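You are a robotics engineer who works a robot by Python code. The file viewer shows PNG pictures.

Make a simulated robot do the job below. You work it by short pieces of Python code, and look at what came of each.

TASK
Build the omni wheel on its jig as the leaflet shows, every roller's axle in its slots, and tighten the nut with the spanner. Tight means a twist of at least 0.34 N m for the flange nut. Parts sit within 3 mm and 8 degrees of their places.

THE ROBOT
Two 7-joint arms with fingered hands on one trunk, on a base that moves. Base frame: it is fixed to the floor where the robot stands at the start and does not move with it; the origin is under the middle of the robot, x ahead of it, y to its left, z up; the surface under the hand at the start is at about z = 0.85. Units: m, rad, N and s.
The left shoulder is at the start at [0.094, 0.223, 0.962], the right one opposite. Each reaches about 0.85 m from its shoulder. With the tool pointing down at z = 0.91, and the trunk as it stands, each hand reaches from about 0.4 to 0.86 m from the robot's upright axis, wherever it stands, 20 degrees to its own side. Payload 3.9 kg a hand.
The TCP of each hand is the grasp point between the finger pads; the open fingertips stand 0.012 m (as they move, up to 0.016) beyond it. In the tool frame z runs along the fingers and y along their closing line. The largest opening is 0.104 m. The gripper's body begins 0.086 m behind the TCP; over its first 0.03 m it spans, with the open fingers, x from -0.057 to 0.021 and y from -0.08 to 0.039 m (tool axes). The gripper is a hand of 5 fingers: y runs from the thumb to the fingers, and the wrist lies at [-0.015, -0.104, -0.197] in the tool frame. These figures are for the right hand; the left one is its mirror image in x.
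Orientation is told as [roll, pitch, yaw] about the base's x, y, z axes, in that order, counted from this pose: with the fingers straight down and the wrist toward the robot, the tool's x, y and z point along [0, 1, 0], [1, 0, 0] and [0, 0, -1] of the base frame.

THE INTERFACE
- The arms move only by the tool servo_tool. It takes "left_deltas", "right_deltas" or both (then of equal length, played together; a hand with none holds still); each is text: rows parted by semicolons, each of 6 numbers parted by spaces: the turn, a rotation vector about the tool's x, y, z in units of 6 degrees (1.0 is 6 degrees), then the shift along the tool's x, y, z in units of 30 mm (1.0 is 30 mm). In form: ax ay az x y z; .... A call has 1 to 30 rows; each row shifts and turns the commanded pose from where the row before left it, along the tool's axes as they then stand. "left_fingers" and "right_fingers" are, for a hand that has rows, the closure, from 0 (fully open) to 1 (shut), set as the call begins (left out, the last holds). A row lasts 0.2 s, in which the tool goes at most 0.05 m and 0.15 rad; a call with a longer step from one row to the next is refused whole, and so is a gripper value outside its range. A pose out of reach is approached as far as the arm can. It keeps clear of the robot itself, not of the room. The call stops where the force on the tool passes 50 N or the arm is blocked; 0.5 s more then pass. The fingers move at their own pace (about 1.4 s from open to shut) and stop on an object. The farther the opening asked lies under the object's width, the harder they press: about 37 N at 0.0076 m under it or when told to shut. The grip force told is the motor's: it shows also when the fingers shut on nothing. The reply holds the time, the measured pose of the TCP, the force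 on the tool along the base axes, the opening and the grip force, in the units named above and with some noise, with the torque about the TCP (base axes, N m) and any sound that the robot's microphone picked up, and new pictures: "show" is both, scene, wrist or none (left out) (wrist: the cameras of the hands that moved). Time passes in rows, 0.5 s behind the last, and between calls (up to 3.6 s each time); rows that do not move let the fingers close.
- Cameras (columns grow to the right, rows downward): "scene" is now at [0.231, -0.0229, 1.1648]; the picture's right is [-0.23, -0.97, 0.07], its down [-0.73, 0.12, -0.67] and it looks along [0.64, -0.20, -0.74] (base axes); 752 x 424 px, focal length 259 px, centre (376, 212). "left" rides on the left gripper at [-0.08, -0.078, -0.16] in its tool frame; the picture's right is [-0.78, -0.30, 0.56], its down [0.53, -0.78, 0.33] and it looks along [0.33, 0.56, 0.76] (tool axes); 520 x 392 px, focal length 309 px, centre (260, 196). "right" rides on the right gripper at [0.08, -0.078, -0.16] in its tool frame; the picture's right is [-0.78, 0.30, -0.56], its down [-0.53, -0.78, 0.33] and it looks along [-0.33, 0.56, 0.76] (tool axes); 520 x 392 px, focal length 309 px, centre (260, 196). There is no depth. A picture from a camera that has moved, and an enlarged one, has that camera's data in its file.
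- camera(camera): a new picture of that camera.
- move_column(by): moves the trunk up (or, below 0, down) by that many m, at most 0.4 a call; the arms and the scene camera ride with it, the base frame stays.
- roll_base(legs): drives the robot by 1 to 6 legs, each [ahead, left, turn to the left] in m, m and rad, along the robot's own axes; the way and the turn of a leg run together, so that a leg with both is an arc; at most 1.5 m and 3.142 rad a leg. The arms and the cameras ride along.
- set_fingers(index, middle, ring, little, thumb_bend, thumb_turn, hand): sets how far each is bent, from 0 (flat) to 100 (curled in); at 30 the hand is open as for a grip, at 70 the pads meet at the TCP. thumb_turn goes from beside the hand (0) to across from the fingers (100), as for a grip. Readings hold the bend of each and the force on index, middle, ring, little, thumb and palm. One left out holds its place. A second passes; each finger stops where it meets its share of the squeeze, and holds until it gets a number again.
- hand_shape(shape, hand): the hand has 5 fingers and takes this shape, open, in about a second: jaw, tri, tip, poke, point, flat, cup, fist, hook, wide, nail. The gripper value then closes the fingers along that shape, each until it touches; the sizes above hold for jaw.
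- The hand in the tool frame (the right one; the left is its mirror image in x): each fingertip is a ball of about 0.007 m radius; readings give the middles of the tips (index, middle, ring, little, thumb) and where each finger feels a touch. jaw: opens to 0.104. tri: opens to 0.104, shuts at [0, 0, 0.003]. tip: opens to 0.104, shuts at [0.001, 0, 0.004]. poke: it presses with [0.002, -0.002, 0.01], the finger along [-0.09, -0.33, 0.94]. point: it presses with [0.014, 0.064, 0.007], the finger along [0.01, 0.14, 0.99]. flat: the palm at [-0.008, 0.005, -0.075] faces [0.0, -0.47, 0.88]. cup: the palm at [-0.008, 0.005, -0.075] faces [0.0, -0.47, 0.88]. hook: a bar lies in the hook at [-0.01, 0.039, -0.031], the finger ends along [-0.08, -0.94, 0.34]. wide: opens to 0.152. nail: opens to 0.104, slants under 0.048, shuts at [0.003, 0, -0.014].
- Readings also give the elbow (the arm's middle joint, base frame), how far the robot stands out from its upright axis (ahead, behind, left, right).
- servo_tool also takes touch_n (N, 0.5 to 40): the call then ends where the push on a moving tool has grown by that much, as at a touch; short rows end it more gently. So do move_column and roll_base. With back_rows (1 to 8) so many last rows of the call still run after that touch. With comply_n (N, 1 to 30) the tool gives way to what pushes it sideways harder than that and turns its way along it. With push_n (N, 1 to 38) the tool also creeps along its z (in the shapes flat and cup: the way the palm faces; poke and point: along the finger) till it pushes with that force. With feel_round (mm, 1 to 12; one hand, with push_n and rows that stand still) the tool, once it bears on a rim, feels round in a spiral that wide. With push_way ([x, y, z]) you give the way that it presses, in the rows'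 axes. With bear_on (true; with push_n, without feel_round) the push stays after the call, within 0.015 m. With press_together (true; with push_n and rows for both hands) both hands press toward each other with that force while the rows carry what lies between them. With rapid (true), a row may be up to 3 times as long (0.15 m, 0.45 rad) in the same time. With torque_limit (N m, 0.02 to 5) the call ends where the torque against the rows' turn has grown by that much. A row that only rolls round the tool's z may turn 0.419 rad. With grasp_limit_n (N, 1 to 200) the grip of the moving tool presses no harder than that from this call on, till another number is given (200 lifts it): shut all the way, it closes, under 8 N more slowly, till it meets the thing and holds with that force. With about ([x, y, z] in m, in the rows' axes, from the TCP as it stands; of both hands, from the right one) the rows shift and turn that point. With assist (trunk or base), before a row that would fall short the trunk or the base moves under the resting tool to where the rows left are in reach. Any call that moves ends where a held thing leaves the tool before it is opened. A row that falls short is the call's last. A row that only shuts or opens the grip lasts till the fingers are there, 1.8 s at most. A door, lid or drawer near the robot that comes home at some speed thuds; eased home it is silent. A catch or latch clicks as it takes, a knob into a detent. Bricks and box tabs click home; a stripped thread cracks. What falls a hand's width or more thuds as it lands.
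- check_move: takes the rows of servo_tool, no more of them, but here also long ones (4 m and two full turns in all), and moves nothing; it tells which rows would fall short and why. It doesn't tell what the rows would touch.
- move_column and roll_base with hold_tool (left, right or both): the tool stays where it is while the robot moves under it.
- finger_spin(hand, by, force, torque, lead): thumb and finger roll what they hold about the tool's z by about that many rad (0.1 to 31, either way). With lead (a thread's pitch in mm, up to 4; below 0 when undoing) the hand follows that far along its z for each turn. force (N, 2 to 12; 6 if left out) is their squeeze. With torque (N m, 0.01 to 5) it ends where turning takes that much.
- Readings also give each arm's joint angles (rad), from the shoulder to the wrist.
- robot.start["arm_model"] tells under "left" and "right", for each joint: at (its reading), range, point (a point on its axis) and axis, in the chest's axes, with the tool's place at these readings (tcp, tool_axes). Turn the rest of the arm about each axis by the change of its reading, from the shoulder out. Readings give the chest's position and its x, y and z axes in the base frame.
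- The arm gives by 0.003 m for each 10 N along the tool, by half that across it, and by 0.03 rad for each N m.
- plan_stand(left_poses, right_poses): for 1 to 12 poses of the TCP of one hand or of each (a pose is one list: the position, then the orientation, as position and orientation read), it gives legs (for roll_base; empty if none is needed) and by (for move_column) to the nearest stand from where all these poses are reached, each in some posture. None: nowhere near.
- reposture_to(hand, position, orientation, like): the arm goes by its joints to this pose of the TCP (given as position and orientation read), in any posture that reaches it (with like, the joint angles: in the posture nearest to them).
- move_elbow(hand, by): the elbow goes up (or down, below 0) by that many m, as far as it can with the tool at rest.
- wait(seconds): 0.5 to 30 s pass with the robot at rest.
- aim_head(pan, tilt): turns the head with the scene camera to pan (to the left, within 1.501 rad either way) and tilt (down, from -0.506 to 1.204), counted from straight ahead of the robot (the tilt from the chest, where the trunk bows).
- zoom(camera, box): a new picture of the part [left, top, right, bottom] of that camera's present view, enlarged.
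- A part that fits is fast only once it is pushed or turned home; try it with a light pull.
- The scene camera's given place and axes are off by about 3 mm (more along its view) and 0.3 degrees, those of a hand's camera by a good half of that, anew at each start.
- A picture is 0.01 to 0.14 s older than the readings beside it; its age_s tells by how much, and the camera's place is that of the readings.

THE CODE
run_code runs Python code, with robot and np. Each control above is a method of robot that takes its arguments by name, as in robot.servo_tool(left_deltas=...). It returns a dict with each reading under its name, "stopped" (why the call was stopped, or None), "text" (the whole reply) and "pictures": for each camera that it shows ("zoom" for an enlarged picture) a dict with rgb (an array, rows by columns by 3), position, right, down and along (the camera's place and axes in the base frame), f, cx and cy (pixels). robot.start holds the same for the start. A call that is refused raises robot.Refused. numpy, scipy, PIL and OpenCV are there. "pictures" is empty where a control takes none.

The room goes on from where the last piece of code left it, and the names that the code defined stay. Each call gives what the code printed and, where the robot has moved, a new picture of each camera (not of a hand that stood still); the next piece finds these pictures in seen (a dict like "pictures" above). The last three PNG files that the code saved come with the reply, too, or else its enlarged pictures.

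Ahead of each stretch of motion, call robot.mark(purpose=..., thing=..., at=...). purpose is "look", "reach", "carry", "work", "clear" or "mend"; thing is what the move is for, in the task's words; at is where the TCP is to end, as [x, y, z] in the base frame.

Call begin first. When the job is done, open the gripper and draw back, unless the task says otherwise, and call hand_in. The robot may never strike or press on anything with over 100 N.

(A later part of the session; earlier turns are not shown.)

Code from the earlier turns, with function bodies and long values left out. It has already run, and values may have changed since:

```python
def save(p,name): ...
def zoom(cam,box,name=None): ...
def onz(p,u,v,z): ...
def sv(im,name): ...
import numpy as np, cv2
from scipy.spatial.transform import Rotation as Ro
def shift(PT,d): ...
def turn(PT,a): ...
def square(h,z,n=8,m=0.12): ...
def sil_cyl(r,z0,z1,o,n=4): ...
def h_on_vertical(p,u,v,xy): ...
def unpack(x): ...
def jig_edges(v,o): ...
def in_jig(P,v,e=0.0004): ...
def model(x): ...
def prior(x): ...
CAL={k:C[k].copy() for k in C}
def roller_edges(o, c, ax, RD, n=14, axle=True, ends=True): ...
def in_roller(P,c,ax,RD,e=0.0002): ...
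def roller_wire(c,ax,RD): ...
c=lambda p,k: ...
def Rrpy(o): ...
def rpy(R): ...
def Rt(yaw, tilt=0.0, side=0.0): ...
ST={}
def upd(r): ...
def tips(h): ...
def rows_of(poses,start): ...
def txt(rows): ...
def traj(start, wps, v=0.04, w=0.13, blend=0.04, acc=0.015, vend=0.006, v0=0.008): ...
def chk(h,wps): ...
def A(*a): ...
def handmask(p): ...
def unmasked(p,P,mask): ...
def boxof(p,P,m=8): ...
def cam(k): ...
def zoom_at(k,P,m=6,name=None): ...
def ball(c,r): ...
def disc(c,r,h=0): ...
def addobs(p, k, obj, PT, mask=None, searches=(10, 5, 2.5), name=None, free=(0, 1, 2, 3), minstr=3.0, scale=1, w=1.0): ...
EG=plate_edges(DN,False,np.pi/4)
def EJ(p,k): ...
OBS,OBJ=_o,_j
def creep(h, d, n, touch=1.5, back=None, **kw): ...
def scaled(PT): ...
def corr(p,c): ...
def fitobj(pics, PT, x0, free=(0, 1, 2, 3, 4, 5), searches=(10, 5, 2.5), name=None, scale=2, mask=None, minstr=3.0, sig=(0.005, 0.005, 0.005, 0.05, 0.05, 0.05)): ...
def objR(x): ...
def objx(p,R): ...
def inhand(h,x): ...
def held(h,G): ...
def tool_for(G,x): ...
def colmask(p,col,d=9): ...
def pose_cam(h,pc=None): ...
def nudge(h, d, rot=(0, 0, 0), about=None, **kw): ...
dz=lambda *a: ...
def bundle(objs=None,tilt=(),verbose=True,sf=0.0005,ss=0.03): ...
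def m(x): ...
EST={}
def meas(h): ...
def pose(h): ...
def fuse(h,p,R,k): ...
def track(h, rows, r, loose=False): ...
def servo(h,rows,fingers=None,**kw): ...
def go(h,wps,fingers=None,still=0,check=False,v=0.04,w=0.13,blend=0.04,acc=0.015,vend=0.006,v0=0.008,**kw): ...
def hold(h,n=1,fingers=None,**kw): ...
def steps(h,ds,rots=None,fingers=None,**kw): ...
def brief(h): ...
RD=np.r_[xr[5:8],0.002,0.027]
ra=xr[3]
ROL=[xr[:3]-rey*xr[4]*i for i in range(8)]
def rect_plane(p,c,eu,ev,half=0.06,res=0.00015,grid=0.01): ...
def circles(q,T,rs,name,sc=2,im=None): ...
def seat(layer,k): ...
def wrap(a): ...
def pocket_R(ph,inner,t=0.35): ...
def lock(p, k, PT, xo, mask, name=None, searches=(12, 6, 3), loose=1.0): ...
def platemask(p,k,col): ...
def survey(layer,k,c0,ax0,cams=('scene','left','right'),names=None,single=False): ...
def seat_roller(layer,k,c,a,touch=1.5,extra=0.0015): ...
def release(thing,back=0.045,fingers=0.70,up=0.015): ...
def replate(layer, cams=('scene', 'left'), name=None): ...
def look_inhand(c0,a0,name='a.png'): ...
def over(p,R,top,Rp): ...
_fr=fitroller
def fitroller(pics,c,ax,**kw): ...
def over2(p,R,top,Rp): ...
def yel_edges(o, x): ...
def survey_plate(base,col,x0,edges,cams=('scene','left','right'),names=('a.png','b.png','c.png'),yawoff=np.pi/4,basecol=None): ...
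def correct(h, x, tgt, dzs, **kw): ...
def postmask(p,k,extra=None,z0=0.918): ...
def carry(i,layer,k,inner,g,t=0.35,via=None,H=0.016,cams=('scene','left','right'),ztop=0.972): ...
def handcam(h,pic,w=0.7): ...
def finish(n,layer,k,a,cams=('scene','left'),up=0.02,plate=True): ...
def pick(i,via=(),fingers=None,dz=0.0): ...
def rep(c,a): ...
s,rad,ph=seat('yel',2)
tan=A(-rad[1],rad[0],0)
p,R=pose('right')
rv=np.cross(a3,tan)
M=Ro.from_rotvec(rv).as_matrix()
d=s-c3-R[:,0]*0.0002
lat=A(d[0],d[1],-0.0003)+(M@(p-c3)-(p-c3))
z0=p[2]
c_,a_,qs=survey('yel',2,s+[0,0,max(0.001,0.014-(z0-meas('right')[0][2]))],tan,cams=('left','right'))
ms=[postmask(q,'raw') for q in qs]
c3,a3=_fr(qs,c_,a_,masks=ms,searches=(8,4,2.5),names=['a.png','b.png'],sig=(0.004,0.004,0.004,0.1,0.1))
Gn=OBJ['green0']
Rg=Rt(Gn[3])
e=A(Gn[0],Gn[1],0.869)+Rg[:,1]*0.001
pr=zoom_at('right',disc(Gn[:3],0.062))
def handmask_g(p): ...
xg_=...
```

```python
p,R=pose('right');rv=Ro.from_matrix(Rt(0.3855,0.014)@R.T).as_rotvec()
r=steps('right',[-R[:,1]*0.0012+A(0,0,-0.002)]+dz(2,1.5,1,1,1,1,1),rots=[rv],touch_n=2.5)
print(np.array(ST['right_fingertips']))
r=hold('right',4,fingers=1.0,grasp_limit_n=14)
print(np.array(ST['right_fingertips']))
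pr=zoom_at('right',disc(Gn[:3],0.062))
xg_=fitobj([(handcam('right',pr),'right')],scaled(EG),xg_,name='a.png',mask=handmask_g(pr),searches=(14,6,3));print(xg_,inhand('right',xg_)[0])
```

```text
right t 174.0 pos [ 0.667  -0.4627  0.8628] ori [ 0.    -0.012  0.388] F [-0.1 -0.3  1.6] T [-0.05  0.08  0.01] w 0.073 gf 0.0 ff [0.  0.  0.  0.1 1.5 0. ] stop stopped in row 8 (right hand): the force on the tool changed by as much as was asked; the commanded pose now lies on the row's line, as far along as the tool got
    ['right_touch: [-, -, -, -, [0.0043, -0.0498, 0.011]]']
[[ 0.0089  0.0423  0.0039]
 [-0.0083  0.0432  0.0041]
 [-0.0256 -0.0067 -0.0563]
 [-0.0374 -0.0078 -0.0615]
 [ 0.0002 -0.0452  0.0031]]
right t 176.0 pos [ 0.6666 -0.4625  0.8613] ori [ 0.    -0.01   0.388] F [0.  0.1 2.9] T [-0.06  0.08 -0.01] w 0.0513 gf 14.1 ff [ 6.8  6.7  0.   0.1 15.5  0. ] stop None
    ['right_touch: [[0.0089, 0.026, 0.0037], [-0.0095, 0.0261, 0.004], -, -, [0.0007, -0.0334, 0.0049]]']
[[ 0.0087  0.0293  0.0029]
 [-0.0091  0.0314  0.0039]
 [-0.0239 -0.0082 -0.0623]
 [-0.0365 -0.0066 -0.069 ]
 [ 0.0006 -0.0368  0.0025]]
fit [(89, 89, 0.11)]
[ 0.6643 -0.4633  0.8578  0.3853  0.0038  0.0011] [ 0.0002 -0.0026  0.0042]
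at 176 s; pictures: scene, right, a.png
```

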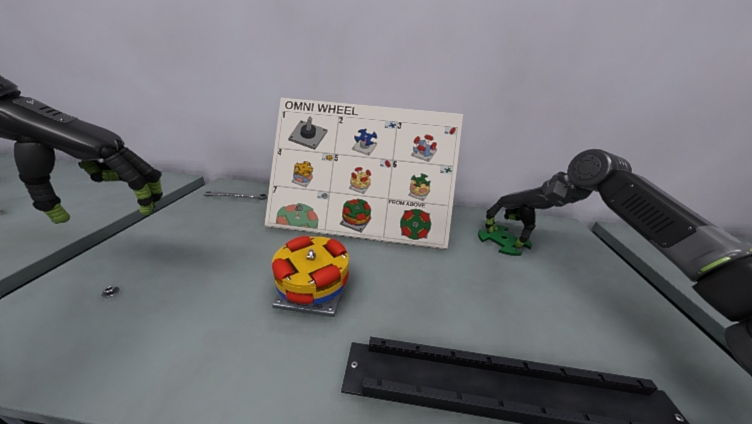

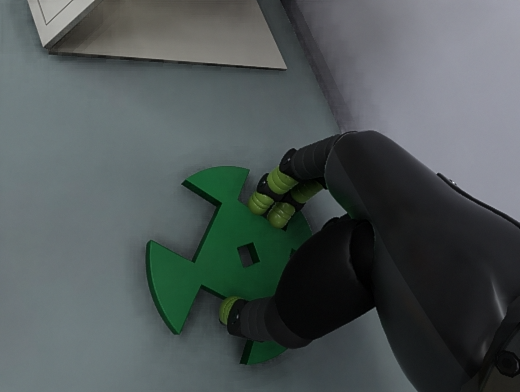

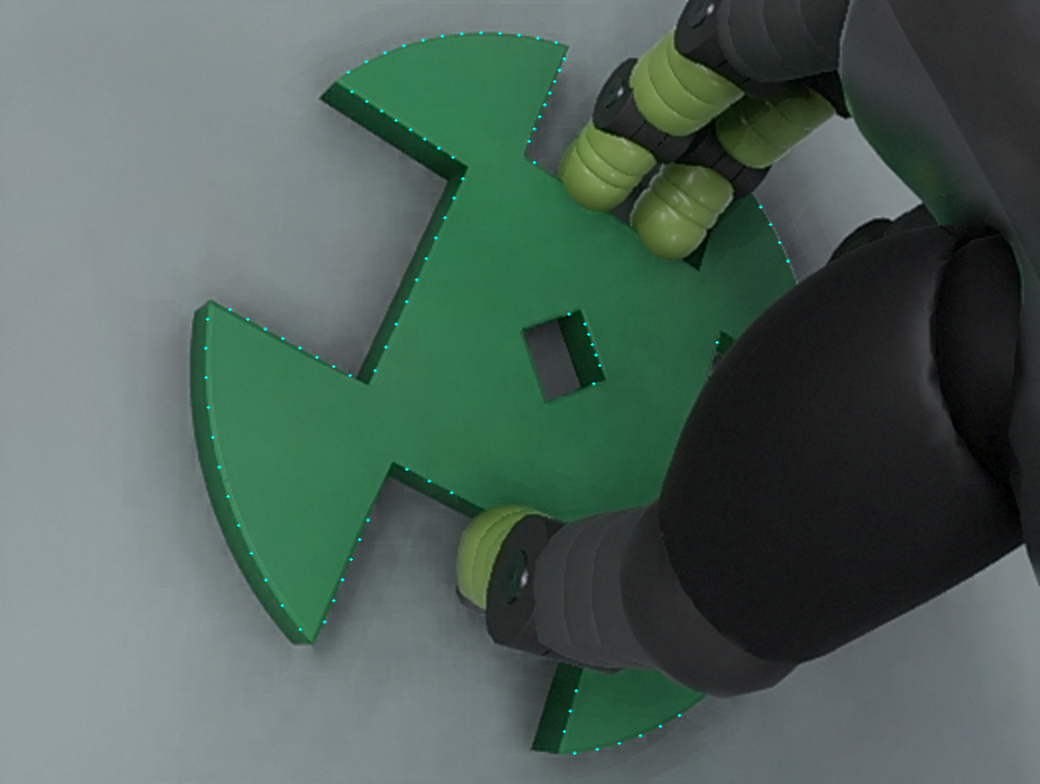

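```python
xg_[4:]=0;G=inhand('right',xg_);Yl=OBJ['yel']
robot.mark(purpose='carry',thing='green plate',at=[float(Yl[0]),float(Yl[1]),0.937])
r=steps('right',dz(-2,-4,-6,-6))
pr=zoom_at('right',disc(held('right',G)[:3],0.062))
xg_=fitobj([(handcam('right',pr),'right')],scaled(EG),held('right',G),name='a.png',mask=handmask_g(pr),searches=(14,6,3));print(xg_,inhand('right',xg_)[0])
```

```text
right t 177.3 pos [ 0.6675 -0.4633  0.8796] ori [ 0.001 -0.013  0.387] F [-0.1 -0.8 -0.6] T [-0.02  0.   -0.02] w 0.0509 gf 14.1 ff [ 6.8  6.6  0.   0.  12.1  0. ] stop None
    ['right_touch: [[0.0095, 0.0256, 0.0041], [-0.0091, 0.0255, 0.0035], -, -, [0.0003, -0.0315, 0.005]]']
fit [(91, 91, 0.08)]
[ 0.6645 -0.4639  0.8743  0.3842  0.0296 -0.02  ] [-0.0001 -0.0028  0.0056]
at 177 s; pictures: scene, right, a.png
```

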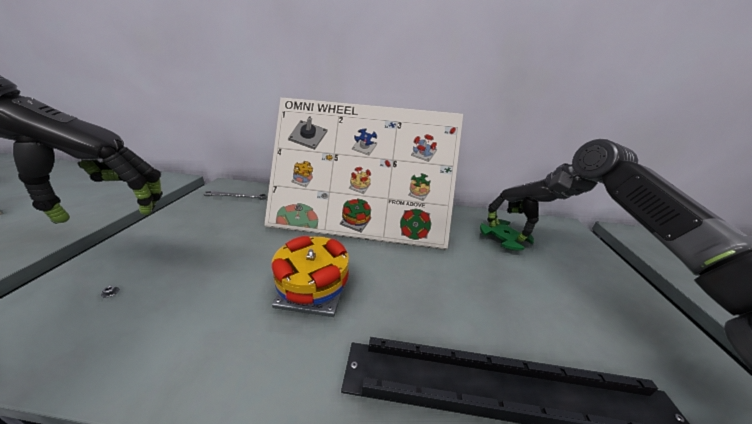

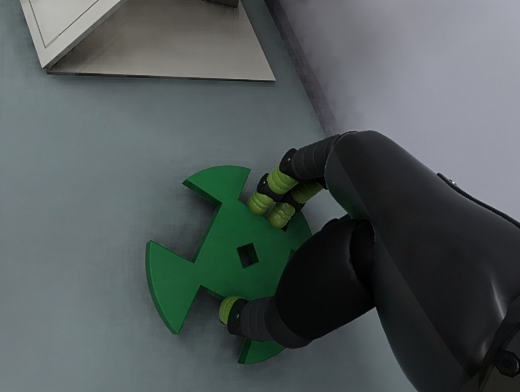

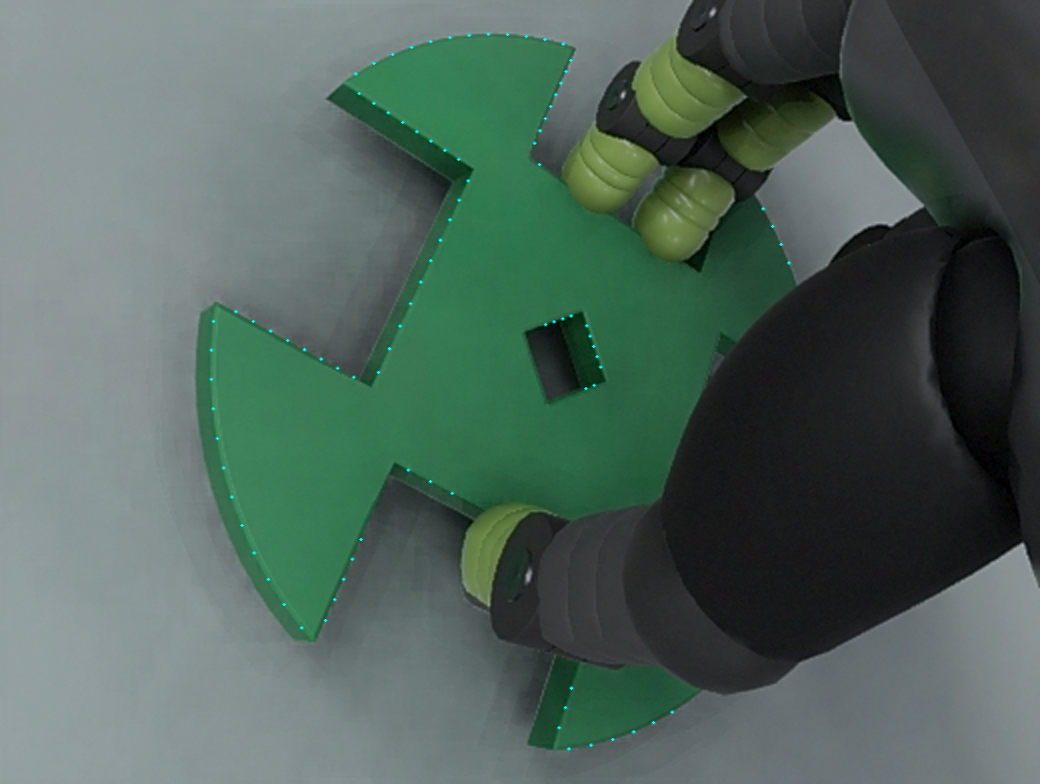

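```python
G=inhand('right',xg_);p,R=pose('right')
r=go('right',[(A(0.585,-0.41,0.885),R),(A(0.545,-0.29,0.89),R)],v=0.03,v0=0.006,acc=0.008,vend=0.008,blend=0.05)
pr=zoom_at('right',disc(held('right',G)[:3],0.062))
xg_=fitobj([(handcam('right',pr),'right')],scaled(EG),held('right',G),name='a.png',mask=handmask_g(pr),searches=(14,6,3));print(xg_,inhand('right',xg_)[0])
ps=zoom_at('scene',disc(xg_[:3],0.065),name='b.png')
```

```text
right t 179.1 pos [ 0.5858 -0.397   0.8842] ori [-0.001 -0.015  0.385] F [-0.2 -0.5  0.4] T [0.   0.01 0.01] w 0.0181 gf 0.0 ff [0.1 0.  0.  0.1 0.  0.1] stop stopped in row 7 (right hand): the held thing left the tool; the commanded pose is now the measured one
    rows 11 read off mm [  40.8 -107.    -5.8] deg [ 0.   -0.21 -0.15]
fit [(22, 107, 0.95)]
[ 0.5828 -0.401   0.8812  0.3176  0.033  -0.0602] [-0.0026 -0.0043  0.003 ]
at 180 s; pictures: scene, right, a.png, b.png
```

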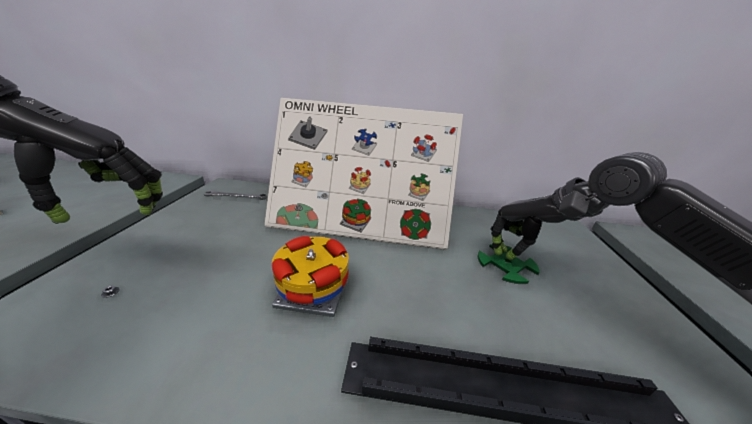

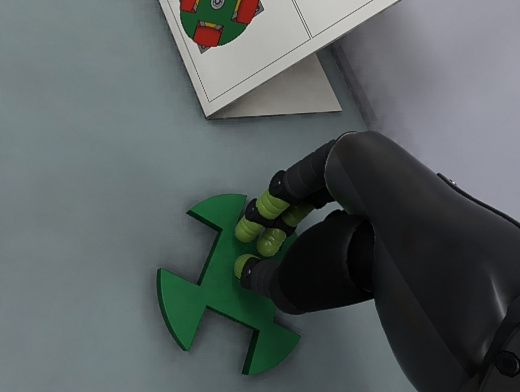

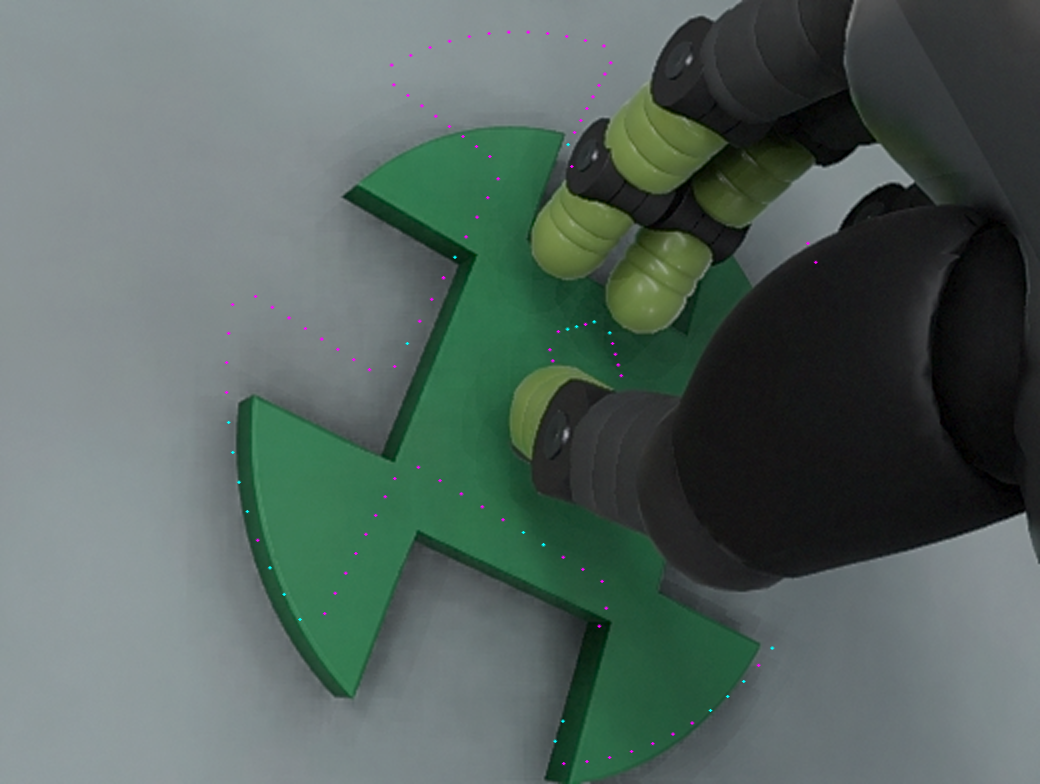

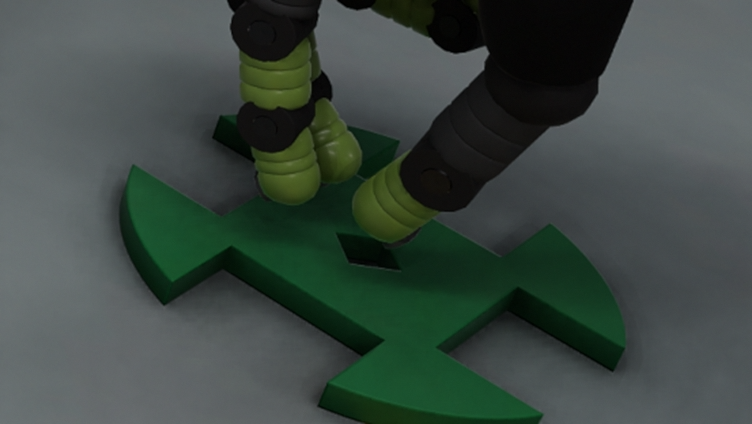

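```python
ps=zoom('scene',[468,225,550,290]);pr=zoom('right',[150,185,310,385])
qs_=corr(ps,CAL['scene']);qr=corr(handcam('right',pr),CAL['right'])
p0=zoom_at('scene',disc(A(0.5828,-0.401,0.8812),0.065));print(onz(corr(p0,CAL['scene']),369,251,0.858))
c0=onz(corr(p0,CAL['scene']),369,251,0.858)
best=None
for yw in (0.25,0.3,0.35):
    x=fitobj([(ps,'scene')],scaled(EG),A(c0[0],c0[1],0.858,yw,0,0),free=(0,1,3),mask=handmask_g(ps),searches=(20,10,5,3),sig=(.005,.005,.005,.2,.05,.05));print(x)
xg_=fitobj([(ps,'scene')],scaled(EG),x,free=(0,1,3),mask=handmask_g(ps),searches=(10,5,3),name='a.png')
x2=fitobj([(handcam('right',pr),'right')],scaled(EG),xg_,free=(0,1,2,3),mask=handmask_g(pr),searches=(14,6,3),name='b.png');print(xg_,x2)
pl=zoom('scene',[110,150,180,225],'c.png')
```

```text
[ 0.5862 -0.4139  0.858 ]
fit [(122, 122, 0.25)]
[ 0.586  -0.4129  0.858   0.4022  0.      0.    ]
fit [(123, 123, 0.25)]
[ 0.586  -0.4129  0.858   0.4022  0.      0.    ]
fit [(123, 123, 0.26)]
[ 0.586  -0.4129  0.858   0.4024  0.      0.    ]
fit [(129, 129, 0.27)]
fit [(97, 97, 0.08)]
[ 0.586  -0.4129  0.858   0.4026  0.      0.    ] [ 0.5869 -0.413   0.8568  0.4038  0.      0.    ]
at 180 s; pictures: a.png, b.png, c.png
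```

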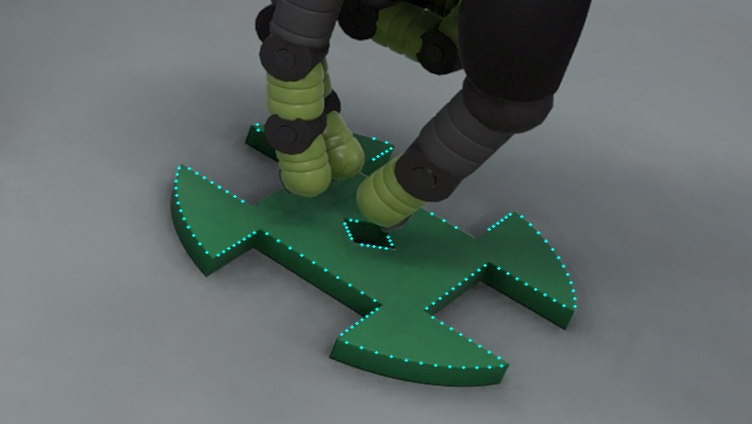

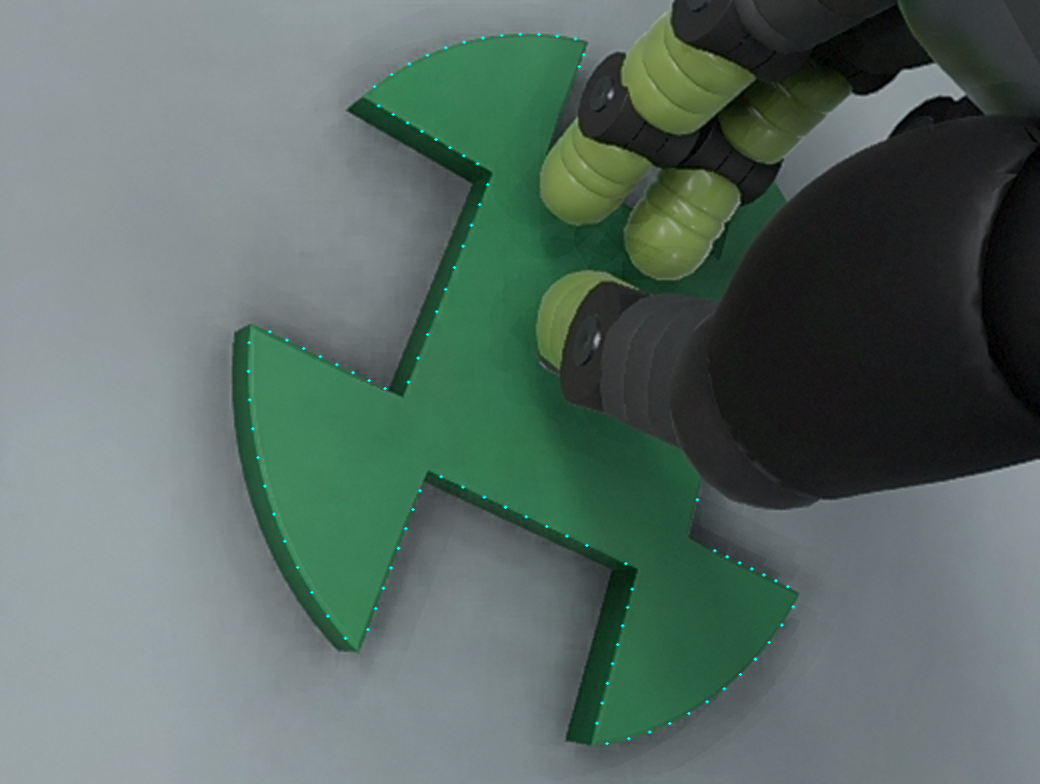

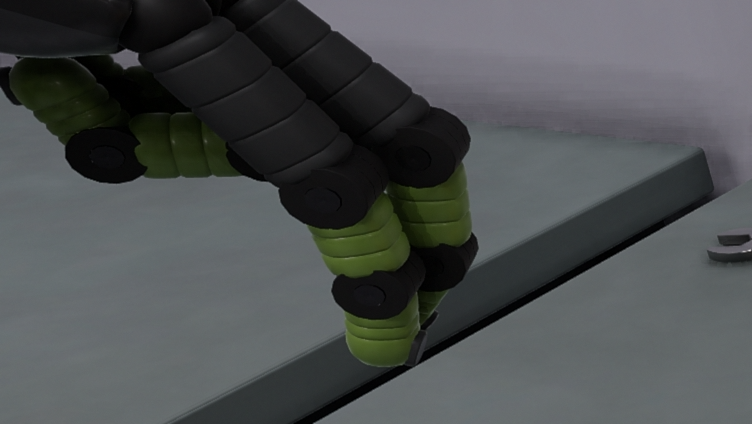

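```python
p,R=pose('left');p=p+[0.002,0.002,0]
pt_=zoom('scene',[25,165,95,235]);q=corr(pt_,CAL['scene'])
sv(rect_plane(q,p+R@A(0,-0.045,-0.007),R[:,1],R[:,2],half=0.025,res=0.00007,grid=0.005),'a.png')
pf_=zoom('scene',[112,160,182,230]);q=corr(pf_,CAL['scene'])
sv(rect_plane(q,p+R@A(-0.009,0.045,-0.007),R[:,1],R[:,2],half=0.025,res=0.00007,grid=0.005),'b.png')
save(pt_,'c.png');print(np.array(ST['left_fingertips']),ST['left_bend'])
```

```text
[[-0.0084  0.0429  0.0042]
 [ 0.0084  0.0435  0.0024]
 [ 0.025  -0.0071 -0.0556]
 [ 0.0356 -0.0079 -0.0624]
 [ 0.0001 -0.0445  0.0033]] [42.0, 43.0, 95.0, 96.0, 43.0, 99.0]
at 180 s; pictures: a.png, b.png, c.png
```

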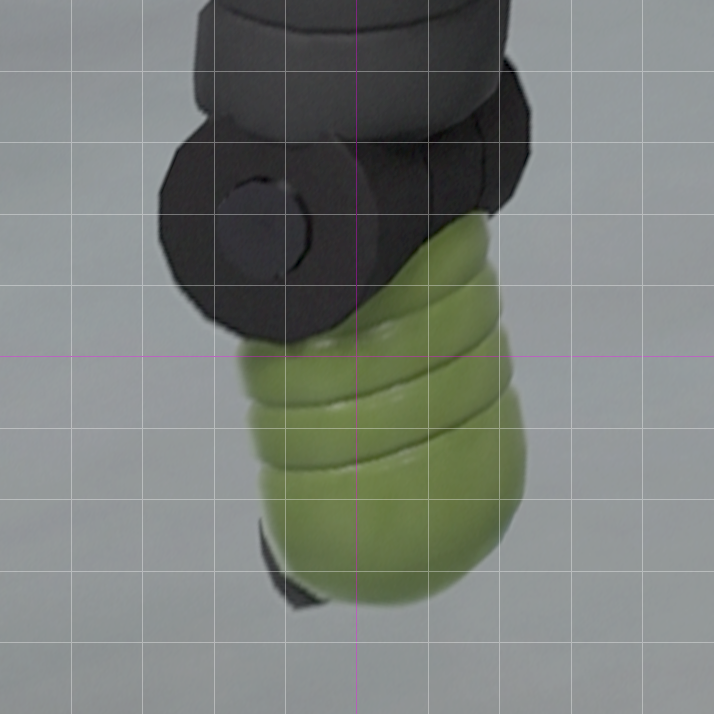

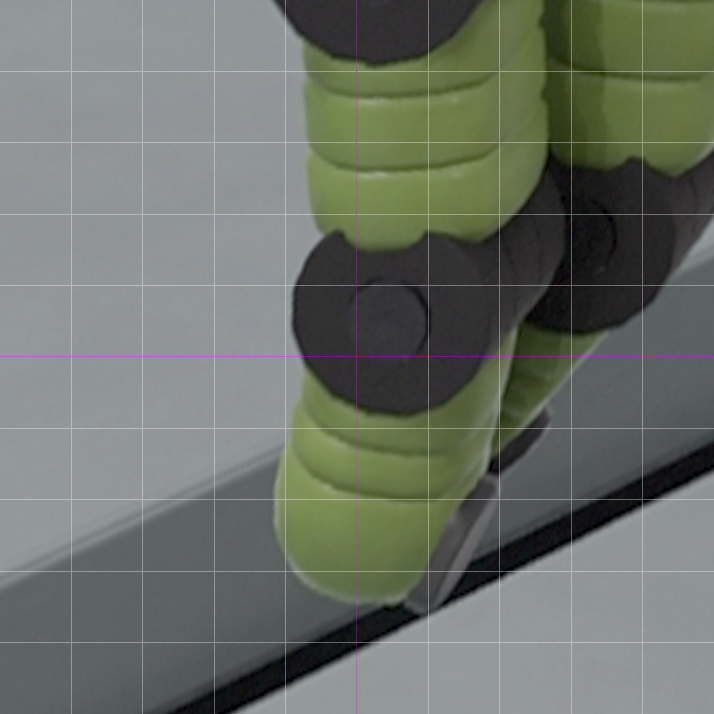

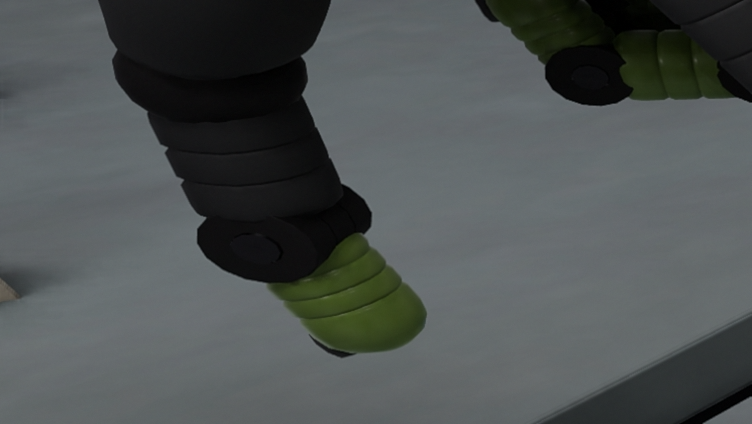

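```python
OBJ['green1']=A(0.5863,-0.413,0.858,0.403,0,0);Gn=OBJ['green1']
robot.mark(purpose='mend',thing='green plate',at=[0.5863,-0.413,0.858])
r=upd(robot.set_fingers(index=19,middle=19,thumb_bend=19,hand='right'));brief('right');print(np.array(ST['right_fingertips']),ST['right_bend'],ST['right_shape'])
```

```text
right t 180.8 pos [ 0.5855 -0.3968  0.8846] ori [-0.004 -0.016  0.387] F [0.3 0.1 0.3] T [-0.01  0.    0.  ] w 0.0859 gf 0.1 ff [0.1 0.  0.1 0.1 0.  0. ] stop None
[[ 0.0062  0.0355  0.008 ]
 [-0.0098  0.0348  0.01  ]
 [-0.0247 -0.0076 -0.055 ]
 [-0.0366 -0.0086 -0.0624]
 [-0.0079 -0.0646 -0.0006]] [45.0, 46.0, 95.0, 96.0, 35.0, 100.0] fingers
at 181 s; pictures: scene, right
```

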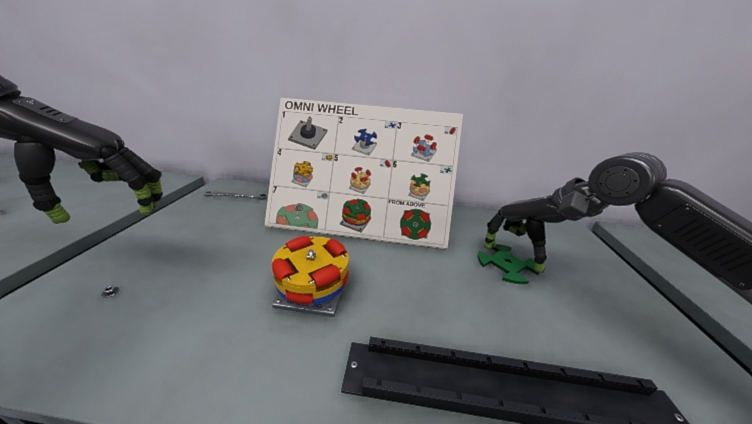

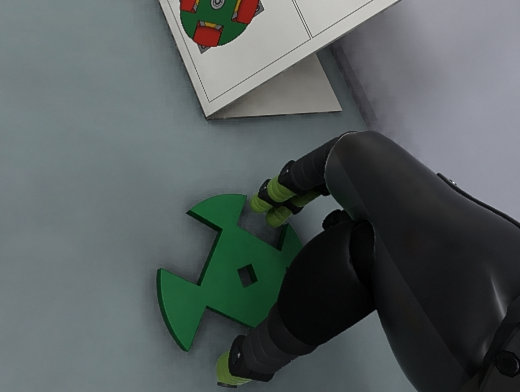

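```python
Rw=Rt(Gn[3]+np.pi/4)
r=go('right',[(A(Gn[0],Gn[1],0.886),Rw)],w=0.14,v0=0.012,vend=0.01)
print(np.array(ST['right_fingertips']),ST['right_bend'],ST['right_shape']);print(tips('right'))
```

```text
right t 183.1 pos [ 0.5853 -0.4125  0.8891] ori [-0.002  0.002  1.19 ] F [-0.3 -0.3  0.2] T [ 0.03 -0.02 -0.01] w 0.1239 gf 0.0 ff [0.  0.  0.  0.  0.  0.1] stop None
    rows 8 read off mm [-1.   0.5  3.1] deg [-0.15 -0.06  0.09]
[[ 0.0073  0.0708 -0.0028]
 [-0.0105  0.0783  0.0006]
 [-0.0247 -0.0076 -0.055 ]
 [-0.0366 -0.0086 -0.0624]
 [-0.009  -0.0666 -0.0024]] [21.0, 19.0, 95.0, 96.0, 24.0, 100.0] fingers
[[ 0.6054 -0.3443  0.8903]
 [ 0.6247 -0.344   0.8869]
 [ 0.6059 -0.4289  0.9426]
 [ 0.6165 -0.4343  0.95  ]
 [ 0.5693 -0.4779  0.89  ]]
at 183 s; pictures: scene, right
```

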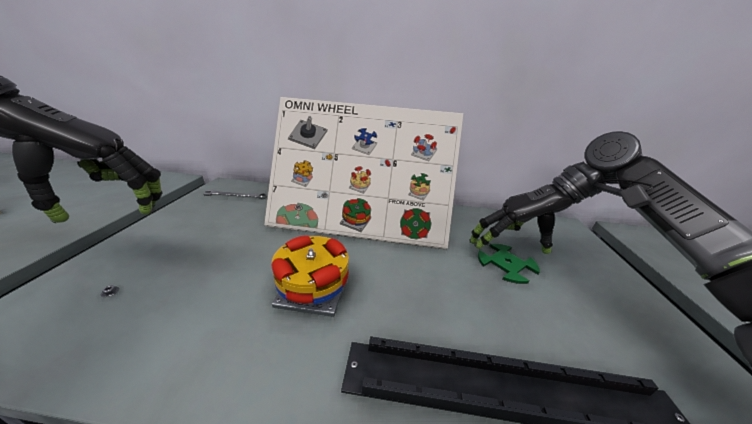

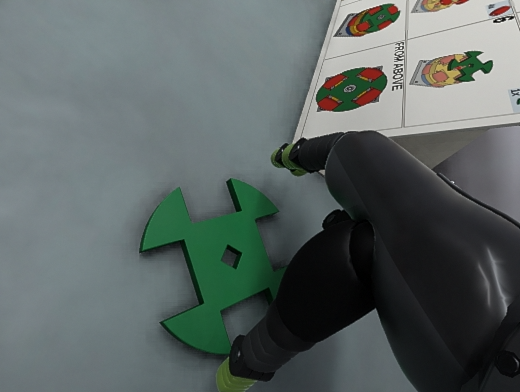

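```python
p,R=meas('right');T=np.array(ST['right_fingertips'])
pt_=zoom('scene',[515,200,585,270]);q=corr(pt_,CAL['scene'])
sv(rect_plane(q,p+R@(T[4]+[0,0,-0.012]),-R[:,1],R[:,2],half=0.03,res=0.00009,grid=0.005),'a.png')
pf_=zoom('scene',[455,195,525,265]);q=corr(pf_,CAL['scene'])
sv(rect_plane(q,p+R@(T[0]+[0,0,-0.012]),-R[:,1],R[:,2],half=0.03,res=0.00009,grid=0.005),'b.png')
zoom('scene',[455,190,580,295],'c.png');
```

```text
at 183 s; pictures: a.png, b.png, c.png
```

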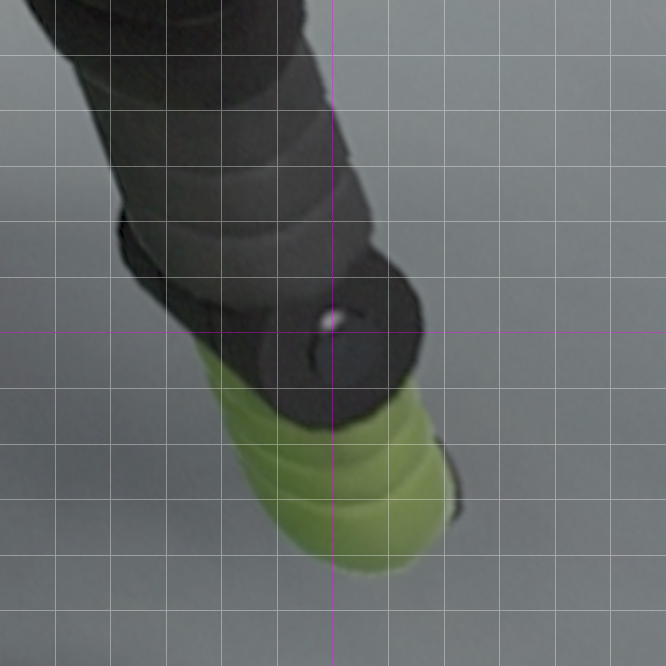

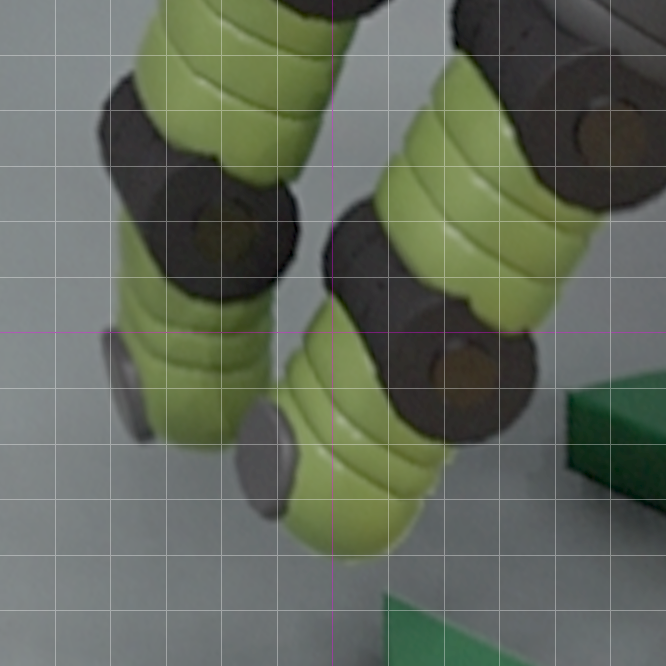

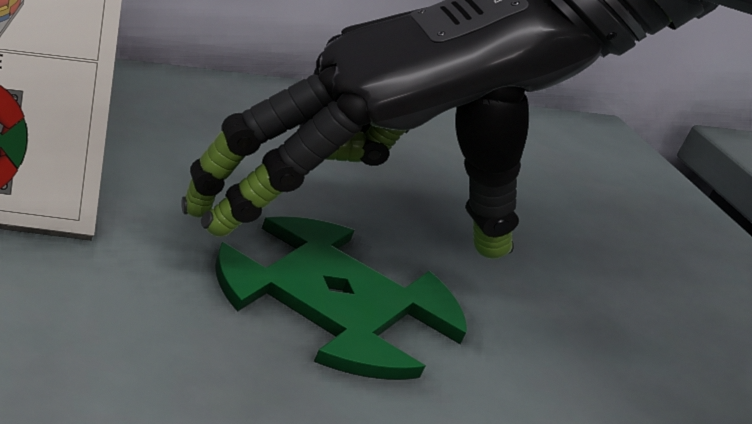

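```python
r=upd(robot.hand_shape(shape='tri',hand='right'));brief('right')
EST['right']=list(meas('right'))+[1]
Rg=Rt(Gn[3],0.006);e=A(Gn[0],Gn[1],0.868)+Rg[:,1]*0.0018
r=go('right',[(e+[0,0,0.016],Rg),(e,Rg)],fingers=0.35,w=0.14,v0=0.012,vend=0.003,acc=0.01,blend=0.006)
print(np.array(ST['right_fingertips']))
pr=zoom_at('right',disc(Gn[:3],0.062))
xg_=fitobj([(handcam('right',pr),'right')],scaled(EG),Gn,free=(0,1,2,3),name='a.png',mask=handmask_g(pr),searches=(14,6,3));print(xg_,inhand('right',xg_)[0])
```

```text
right t 183.9 pos [ 0.5854 -0.4124  0.8888] ori [-0.002  0.002  1.19 ] F [0.  0.2 0.6] T [ 0.05 -0.01  0.02] w 0.1016 gf 0.1 ff [0.  0.  0.  0.  0.1 0. ] stop None
right t 186.8 pos [ 0.5876 -0.412   0.8672] ori [-0.003 -0.006  0.403] F [ 0.5  0.1 -0.3] T [-0.02  0.03 -0.02] w 0.0659 gf 0.0 ff [0.1 0.1 0.  0.  0.1 0.1] stop None
    rows 10 read off mm [-0.4  0.3 -0.8] deg [-0.16 -0.07 -0.  ]
[[ 0.0089  0.0408  0.0039]
 [-0.0094  0.0412  0.0049]
 [-0.0247 -0.0076 -0.055 ]
 [-0.0366 -0.0086 -0.0624]
 [ 0.0006 -0.0422  0.0027]]
fit [(100, 100, 0.09)]
[ 0.5862 -0.4129  0.8584  0.4035  0.      0.    ] [-0.     -0.0018  0.0092]
at 187 s; pictures: scene, right, a.png
```

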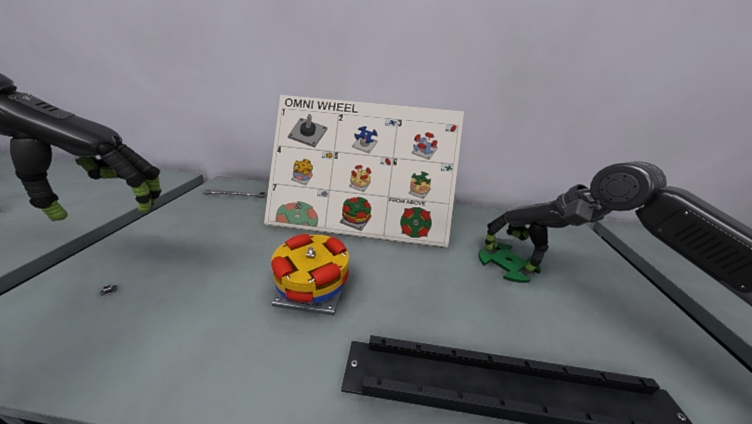

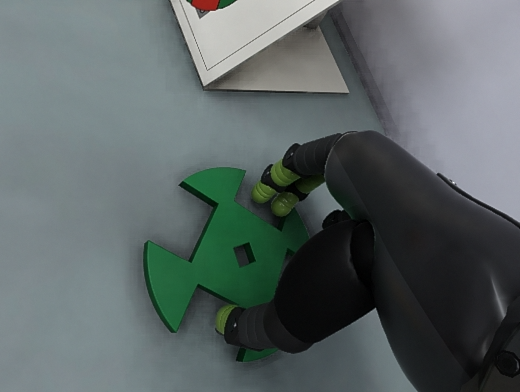

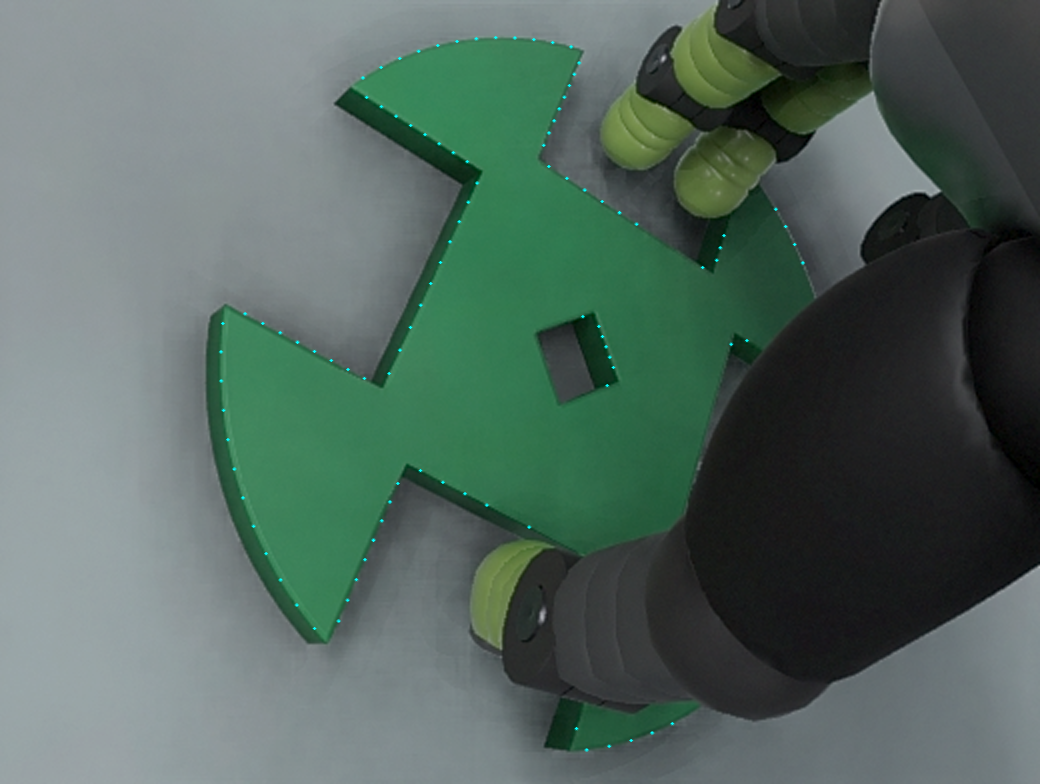

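```python
r=steps('right',dz(2,1.5,1,1,1,1),touch_n=2.0)
r=hold('right',3,fingers=1.0,grasp_limit_n=3)
r=hold('right',4,fingers=1.0,grasp_limit_n=4.5,push_n=13)
print(np.array(ST['right_fingertips']))
pr=zoom_at('right',disc(Gn[:3],0.062))
xg_=fitobj([(handcam('right',pr),'right')],scaled(EG),xg_,name='a.png',mask=handmask_g(pr),searches=(14,6,3));print(xg_,inhand('right',xg_)[0])
ps=zoom('scene',[470,220,550,290],'b.png')
```

```text
right t 188.6 pos [ 0.5886 -0.4114  0.8623] ori [-0.005 -0.006  0.403] F [0.1 0.  2.2] T [-0.05  0.08 -0.04] w 0.0696 gf 0.1 ff [0.  0.  0.  0.  2.5 0. ] stop stopped in row 6 (right hand): the force on the tool changed by as much as was asked; the commanded pose now lies on the row's line, as far along as the tool got
    ['right_touch: [-, -, -, -, [0.0043, -0.0475, 0.0126]]']
right t 189.9 pos [ 0.5885 -0.4116  0.8623] ori [-0.005 -0.006  0.405] F [-1.  -0.5  2.7] T [-0.03  0.06 -0.01] w 0.0554 gf 2.7 ff [1.1 1.3 0.  0.  3.2 0.1] stop None
    ['right_touch: [[0.0093, 0.0261, 0.0059], [-0.0105, 0.026, 0.0074], -, -, [0.0021, -0.0376, 0.0069]]']
right t 190.9 pos [ 0.5889 -0.4111  0.8621] ori [-0.003 -0.011  0.403] F [ 0.4 -0.4 12.3] T [-0.04  0.23 -0.02] w 0.0529 gf 4.8 ff [ 4.1  4.7  0.   0.  12.4  0.1] stop None
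    ['right_touch: [[0.0105, 0.0283, 0.0076], [-0.0097, 0.0263, 0.0085], -, -, [0.0025, -0.0407, 0.0093]]']
[[ 0.0083  0.0289  0.0046]
 [-0.0086  0.0289  0.0044]
 [-0.0248 -0.0055 -0.0621]
 [-0.0368 -0.0055 -0.0676]
 [-0.0006 -0.04    0.0034]]
fit [(91, 91, 0.11)]
[ 0.584  -0.4133  0.8581  0.4085  0.0036  0.0007] [-0.0001 -0.0054  0.004 ]
at 191 s; pictures: scene, right, a.png, b.png
```

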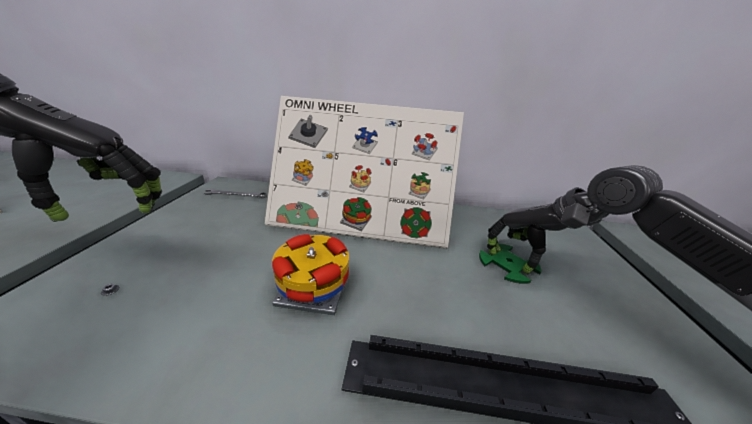

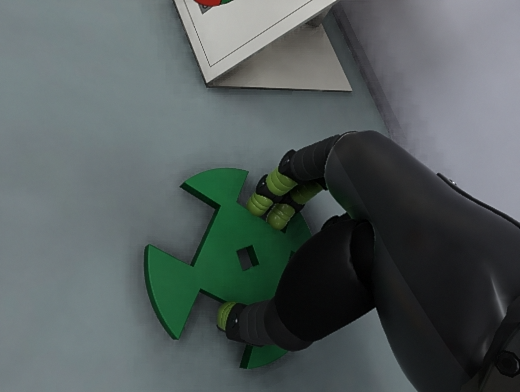

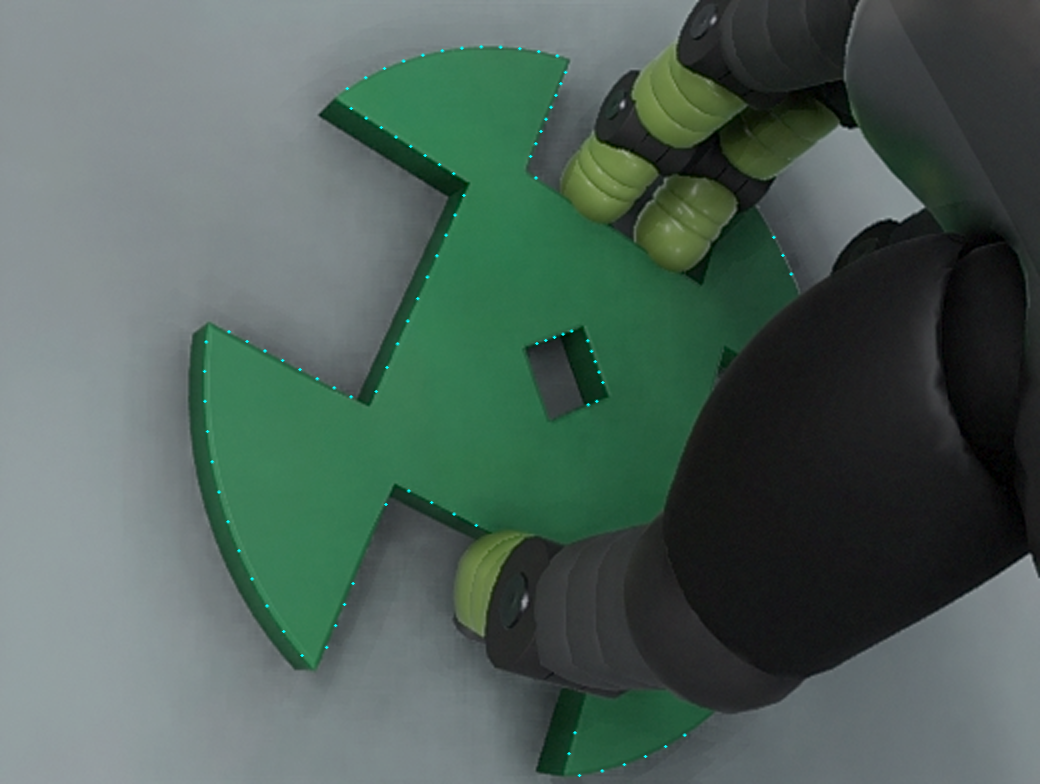

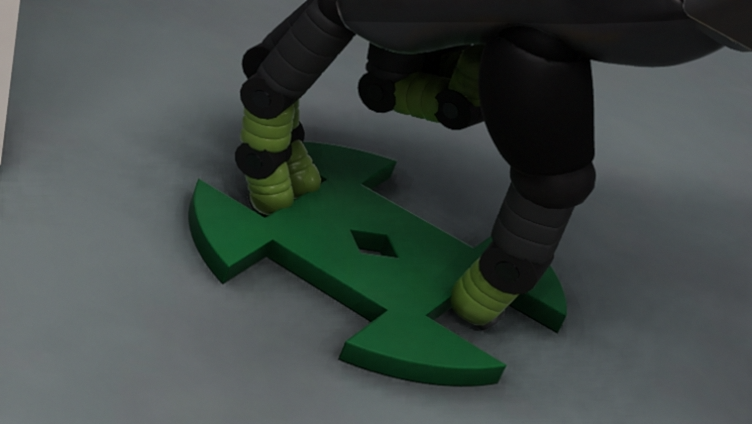

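```python
p,R=meas('right');EST['right']=[p-[0,0,0.003],R,1]
xg_[4:]=0;G=inhand('right',xg_);G=(A(0,-0.004,0.0042),G[1])
rk=A(ROL[4][0],ROL[4][1],0.8738+0.0078,ra+np.pi/2,0,0);pt,Rr=tool_for(G,rk);print(pt)
robot.mark(purpose='mend',thing='green plate',at=pt.tolist())
r=go('right',[(p+[0,0,0.022],R),(pt+[0.075,-0.04,0.014],Rt(1.05,0.01)),(pt+[0,0,0.012],Rr),(pt+[0,0,0.003],Rr)],v=0.04,w=0.14,v0=0.007,acc=0.009,vend=0.004,blend=0.02)
pr=zoom_at('right',disc(held('right',G)[:3],0.062))
xg_=fitobj([(handcam('right',pr),'right')],scaled(EG),held('right',G),name='a.png',mask=handmask_g(pr),searches=(14,6,3));print(xg_,inhand('right',xg_)[0])
ps=zoom_at('scene',disc(xg_[:3],0.075),name='b.png');print(np.array(ST['right_fingertips']))
```

```text
[ 0.3603 -0.2639  0.8858]
   !! far from the commanded pose [-1.6811 -1.0254 -4.8437]
right t 194.4 pos [ 0.3586 -0.2649  0.884 ] ori [ 0.002 -0.006  1.21 ] F [-0.8  0.6  1.4] T [-0.02  0.02 -0.01] w 0.0535 gf 4.6 ff [2.5 2.4 0.  0.  4.8 0.1] stop None
    ['right_touch: [[0.0082, 0.0243, 0.004], [-0.0093, 0.0245, 0.0036], -, -, [0.0, -0.0338, 0.0031]]']
    rows 12 read off mm [-1.7 -1.  -4.8] deg [-0.17  0.37 -0.02]
fit [(56, 56, 0.09)]
[ 0.3566 -0.2689  0.8808  1.2121  0.0061  0.0031] [ 0.0004 -0.0045  0.0032]
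[[ 0.0087  0.0294  0.004 ]
 [-0.0089  0.0305  0.0039]
 [-0.0252 -0.0058 -0.0622]
 [-0.0374 -0.0058 -0.0692]
 [-0.0006 -0.04    0.0034]]
at 194 s; pictures: scene, right, a.png, b.png
```

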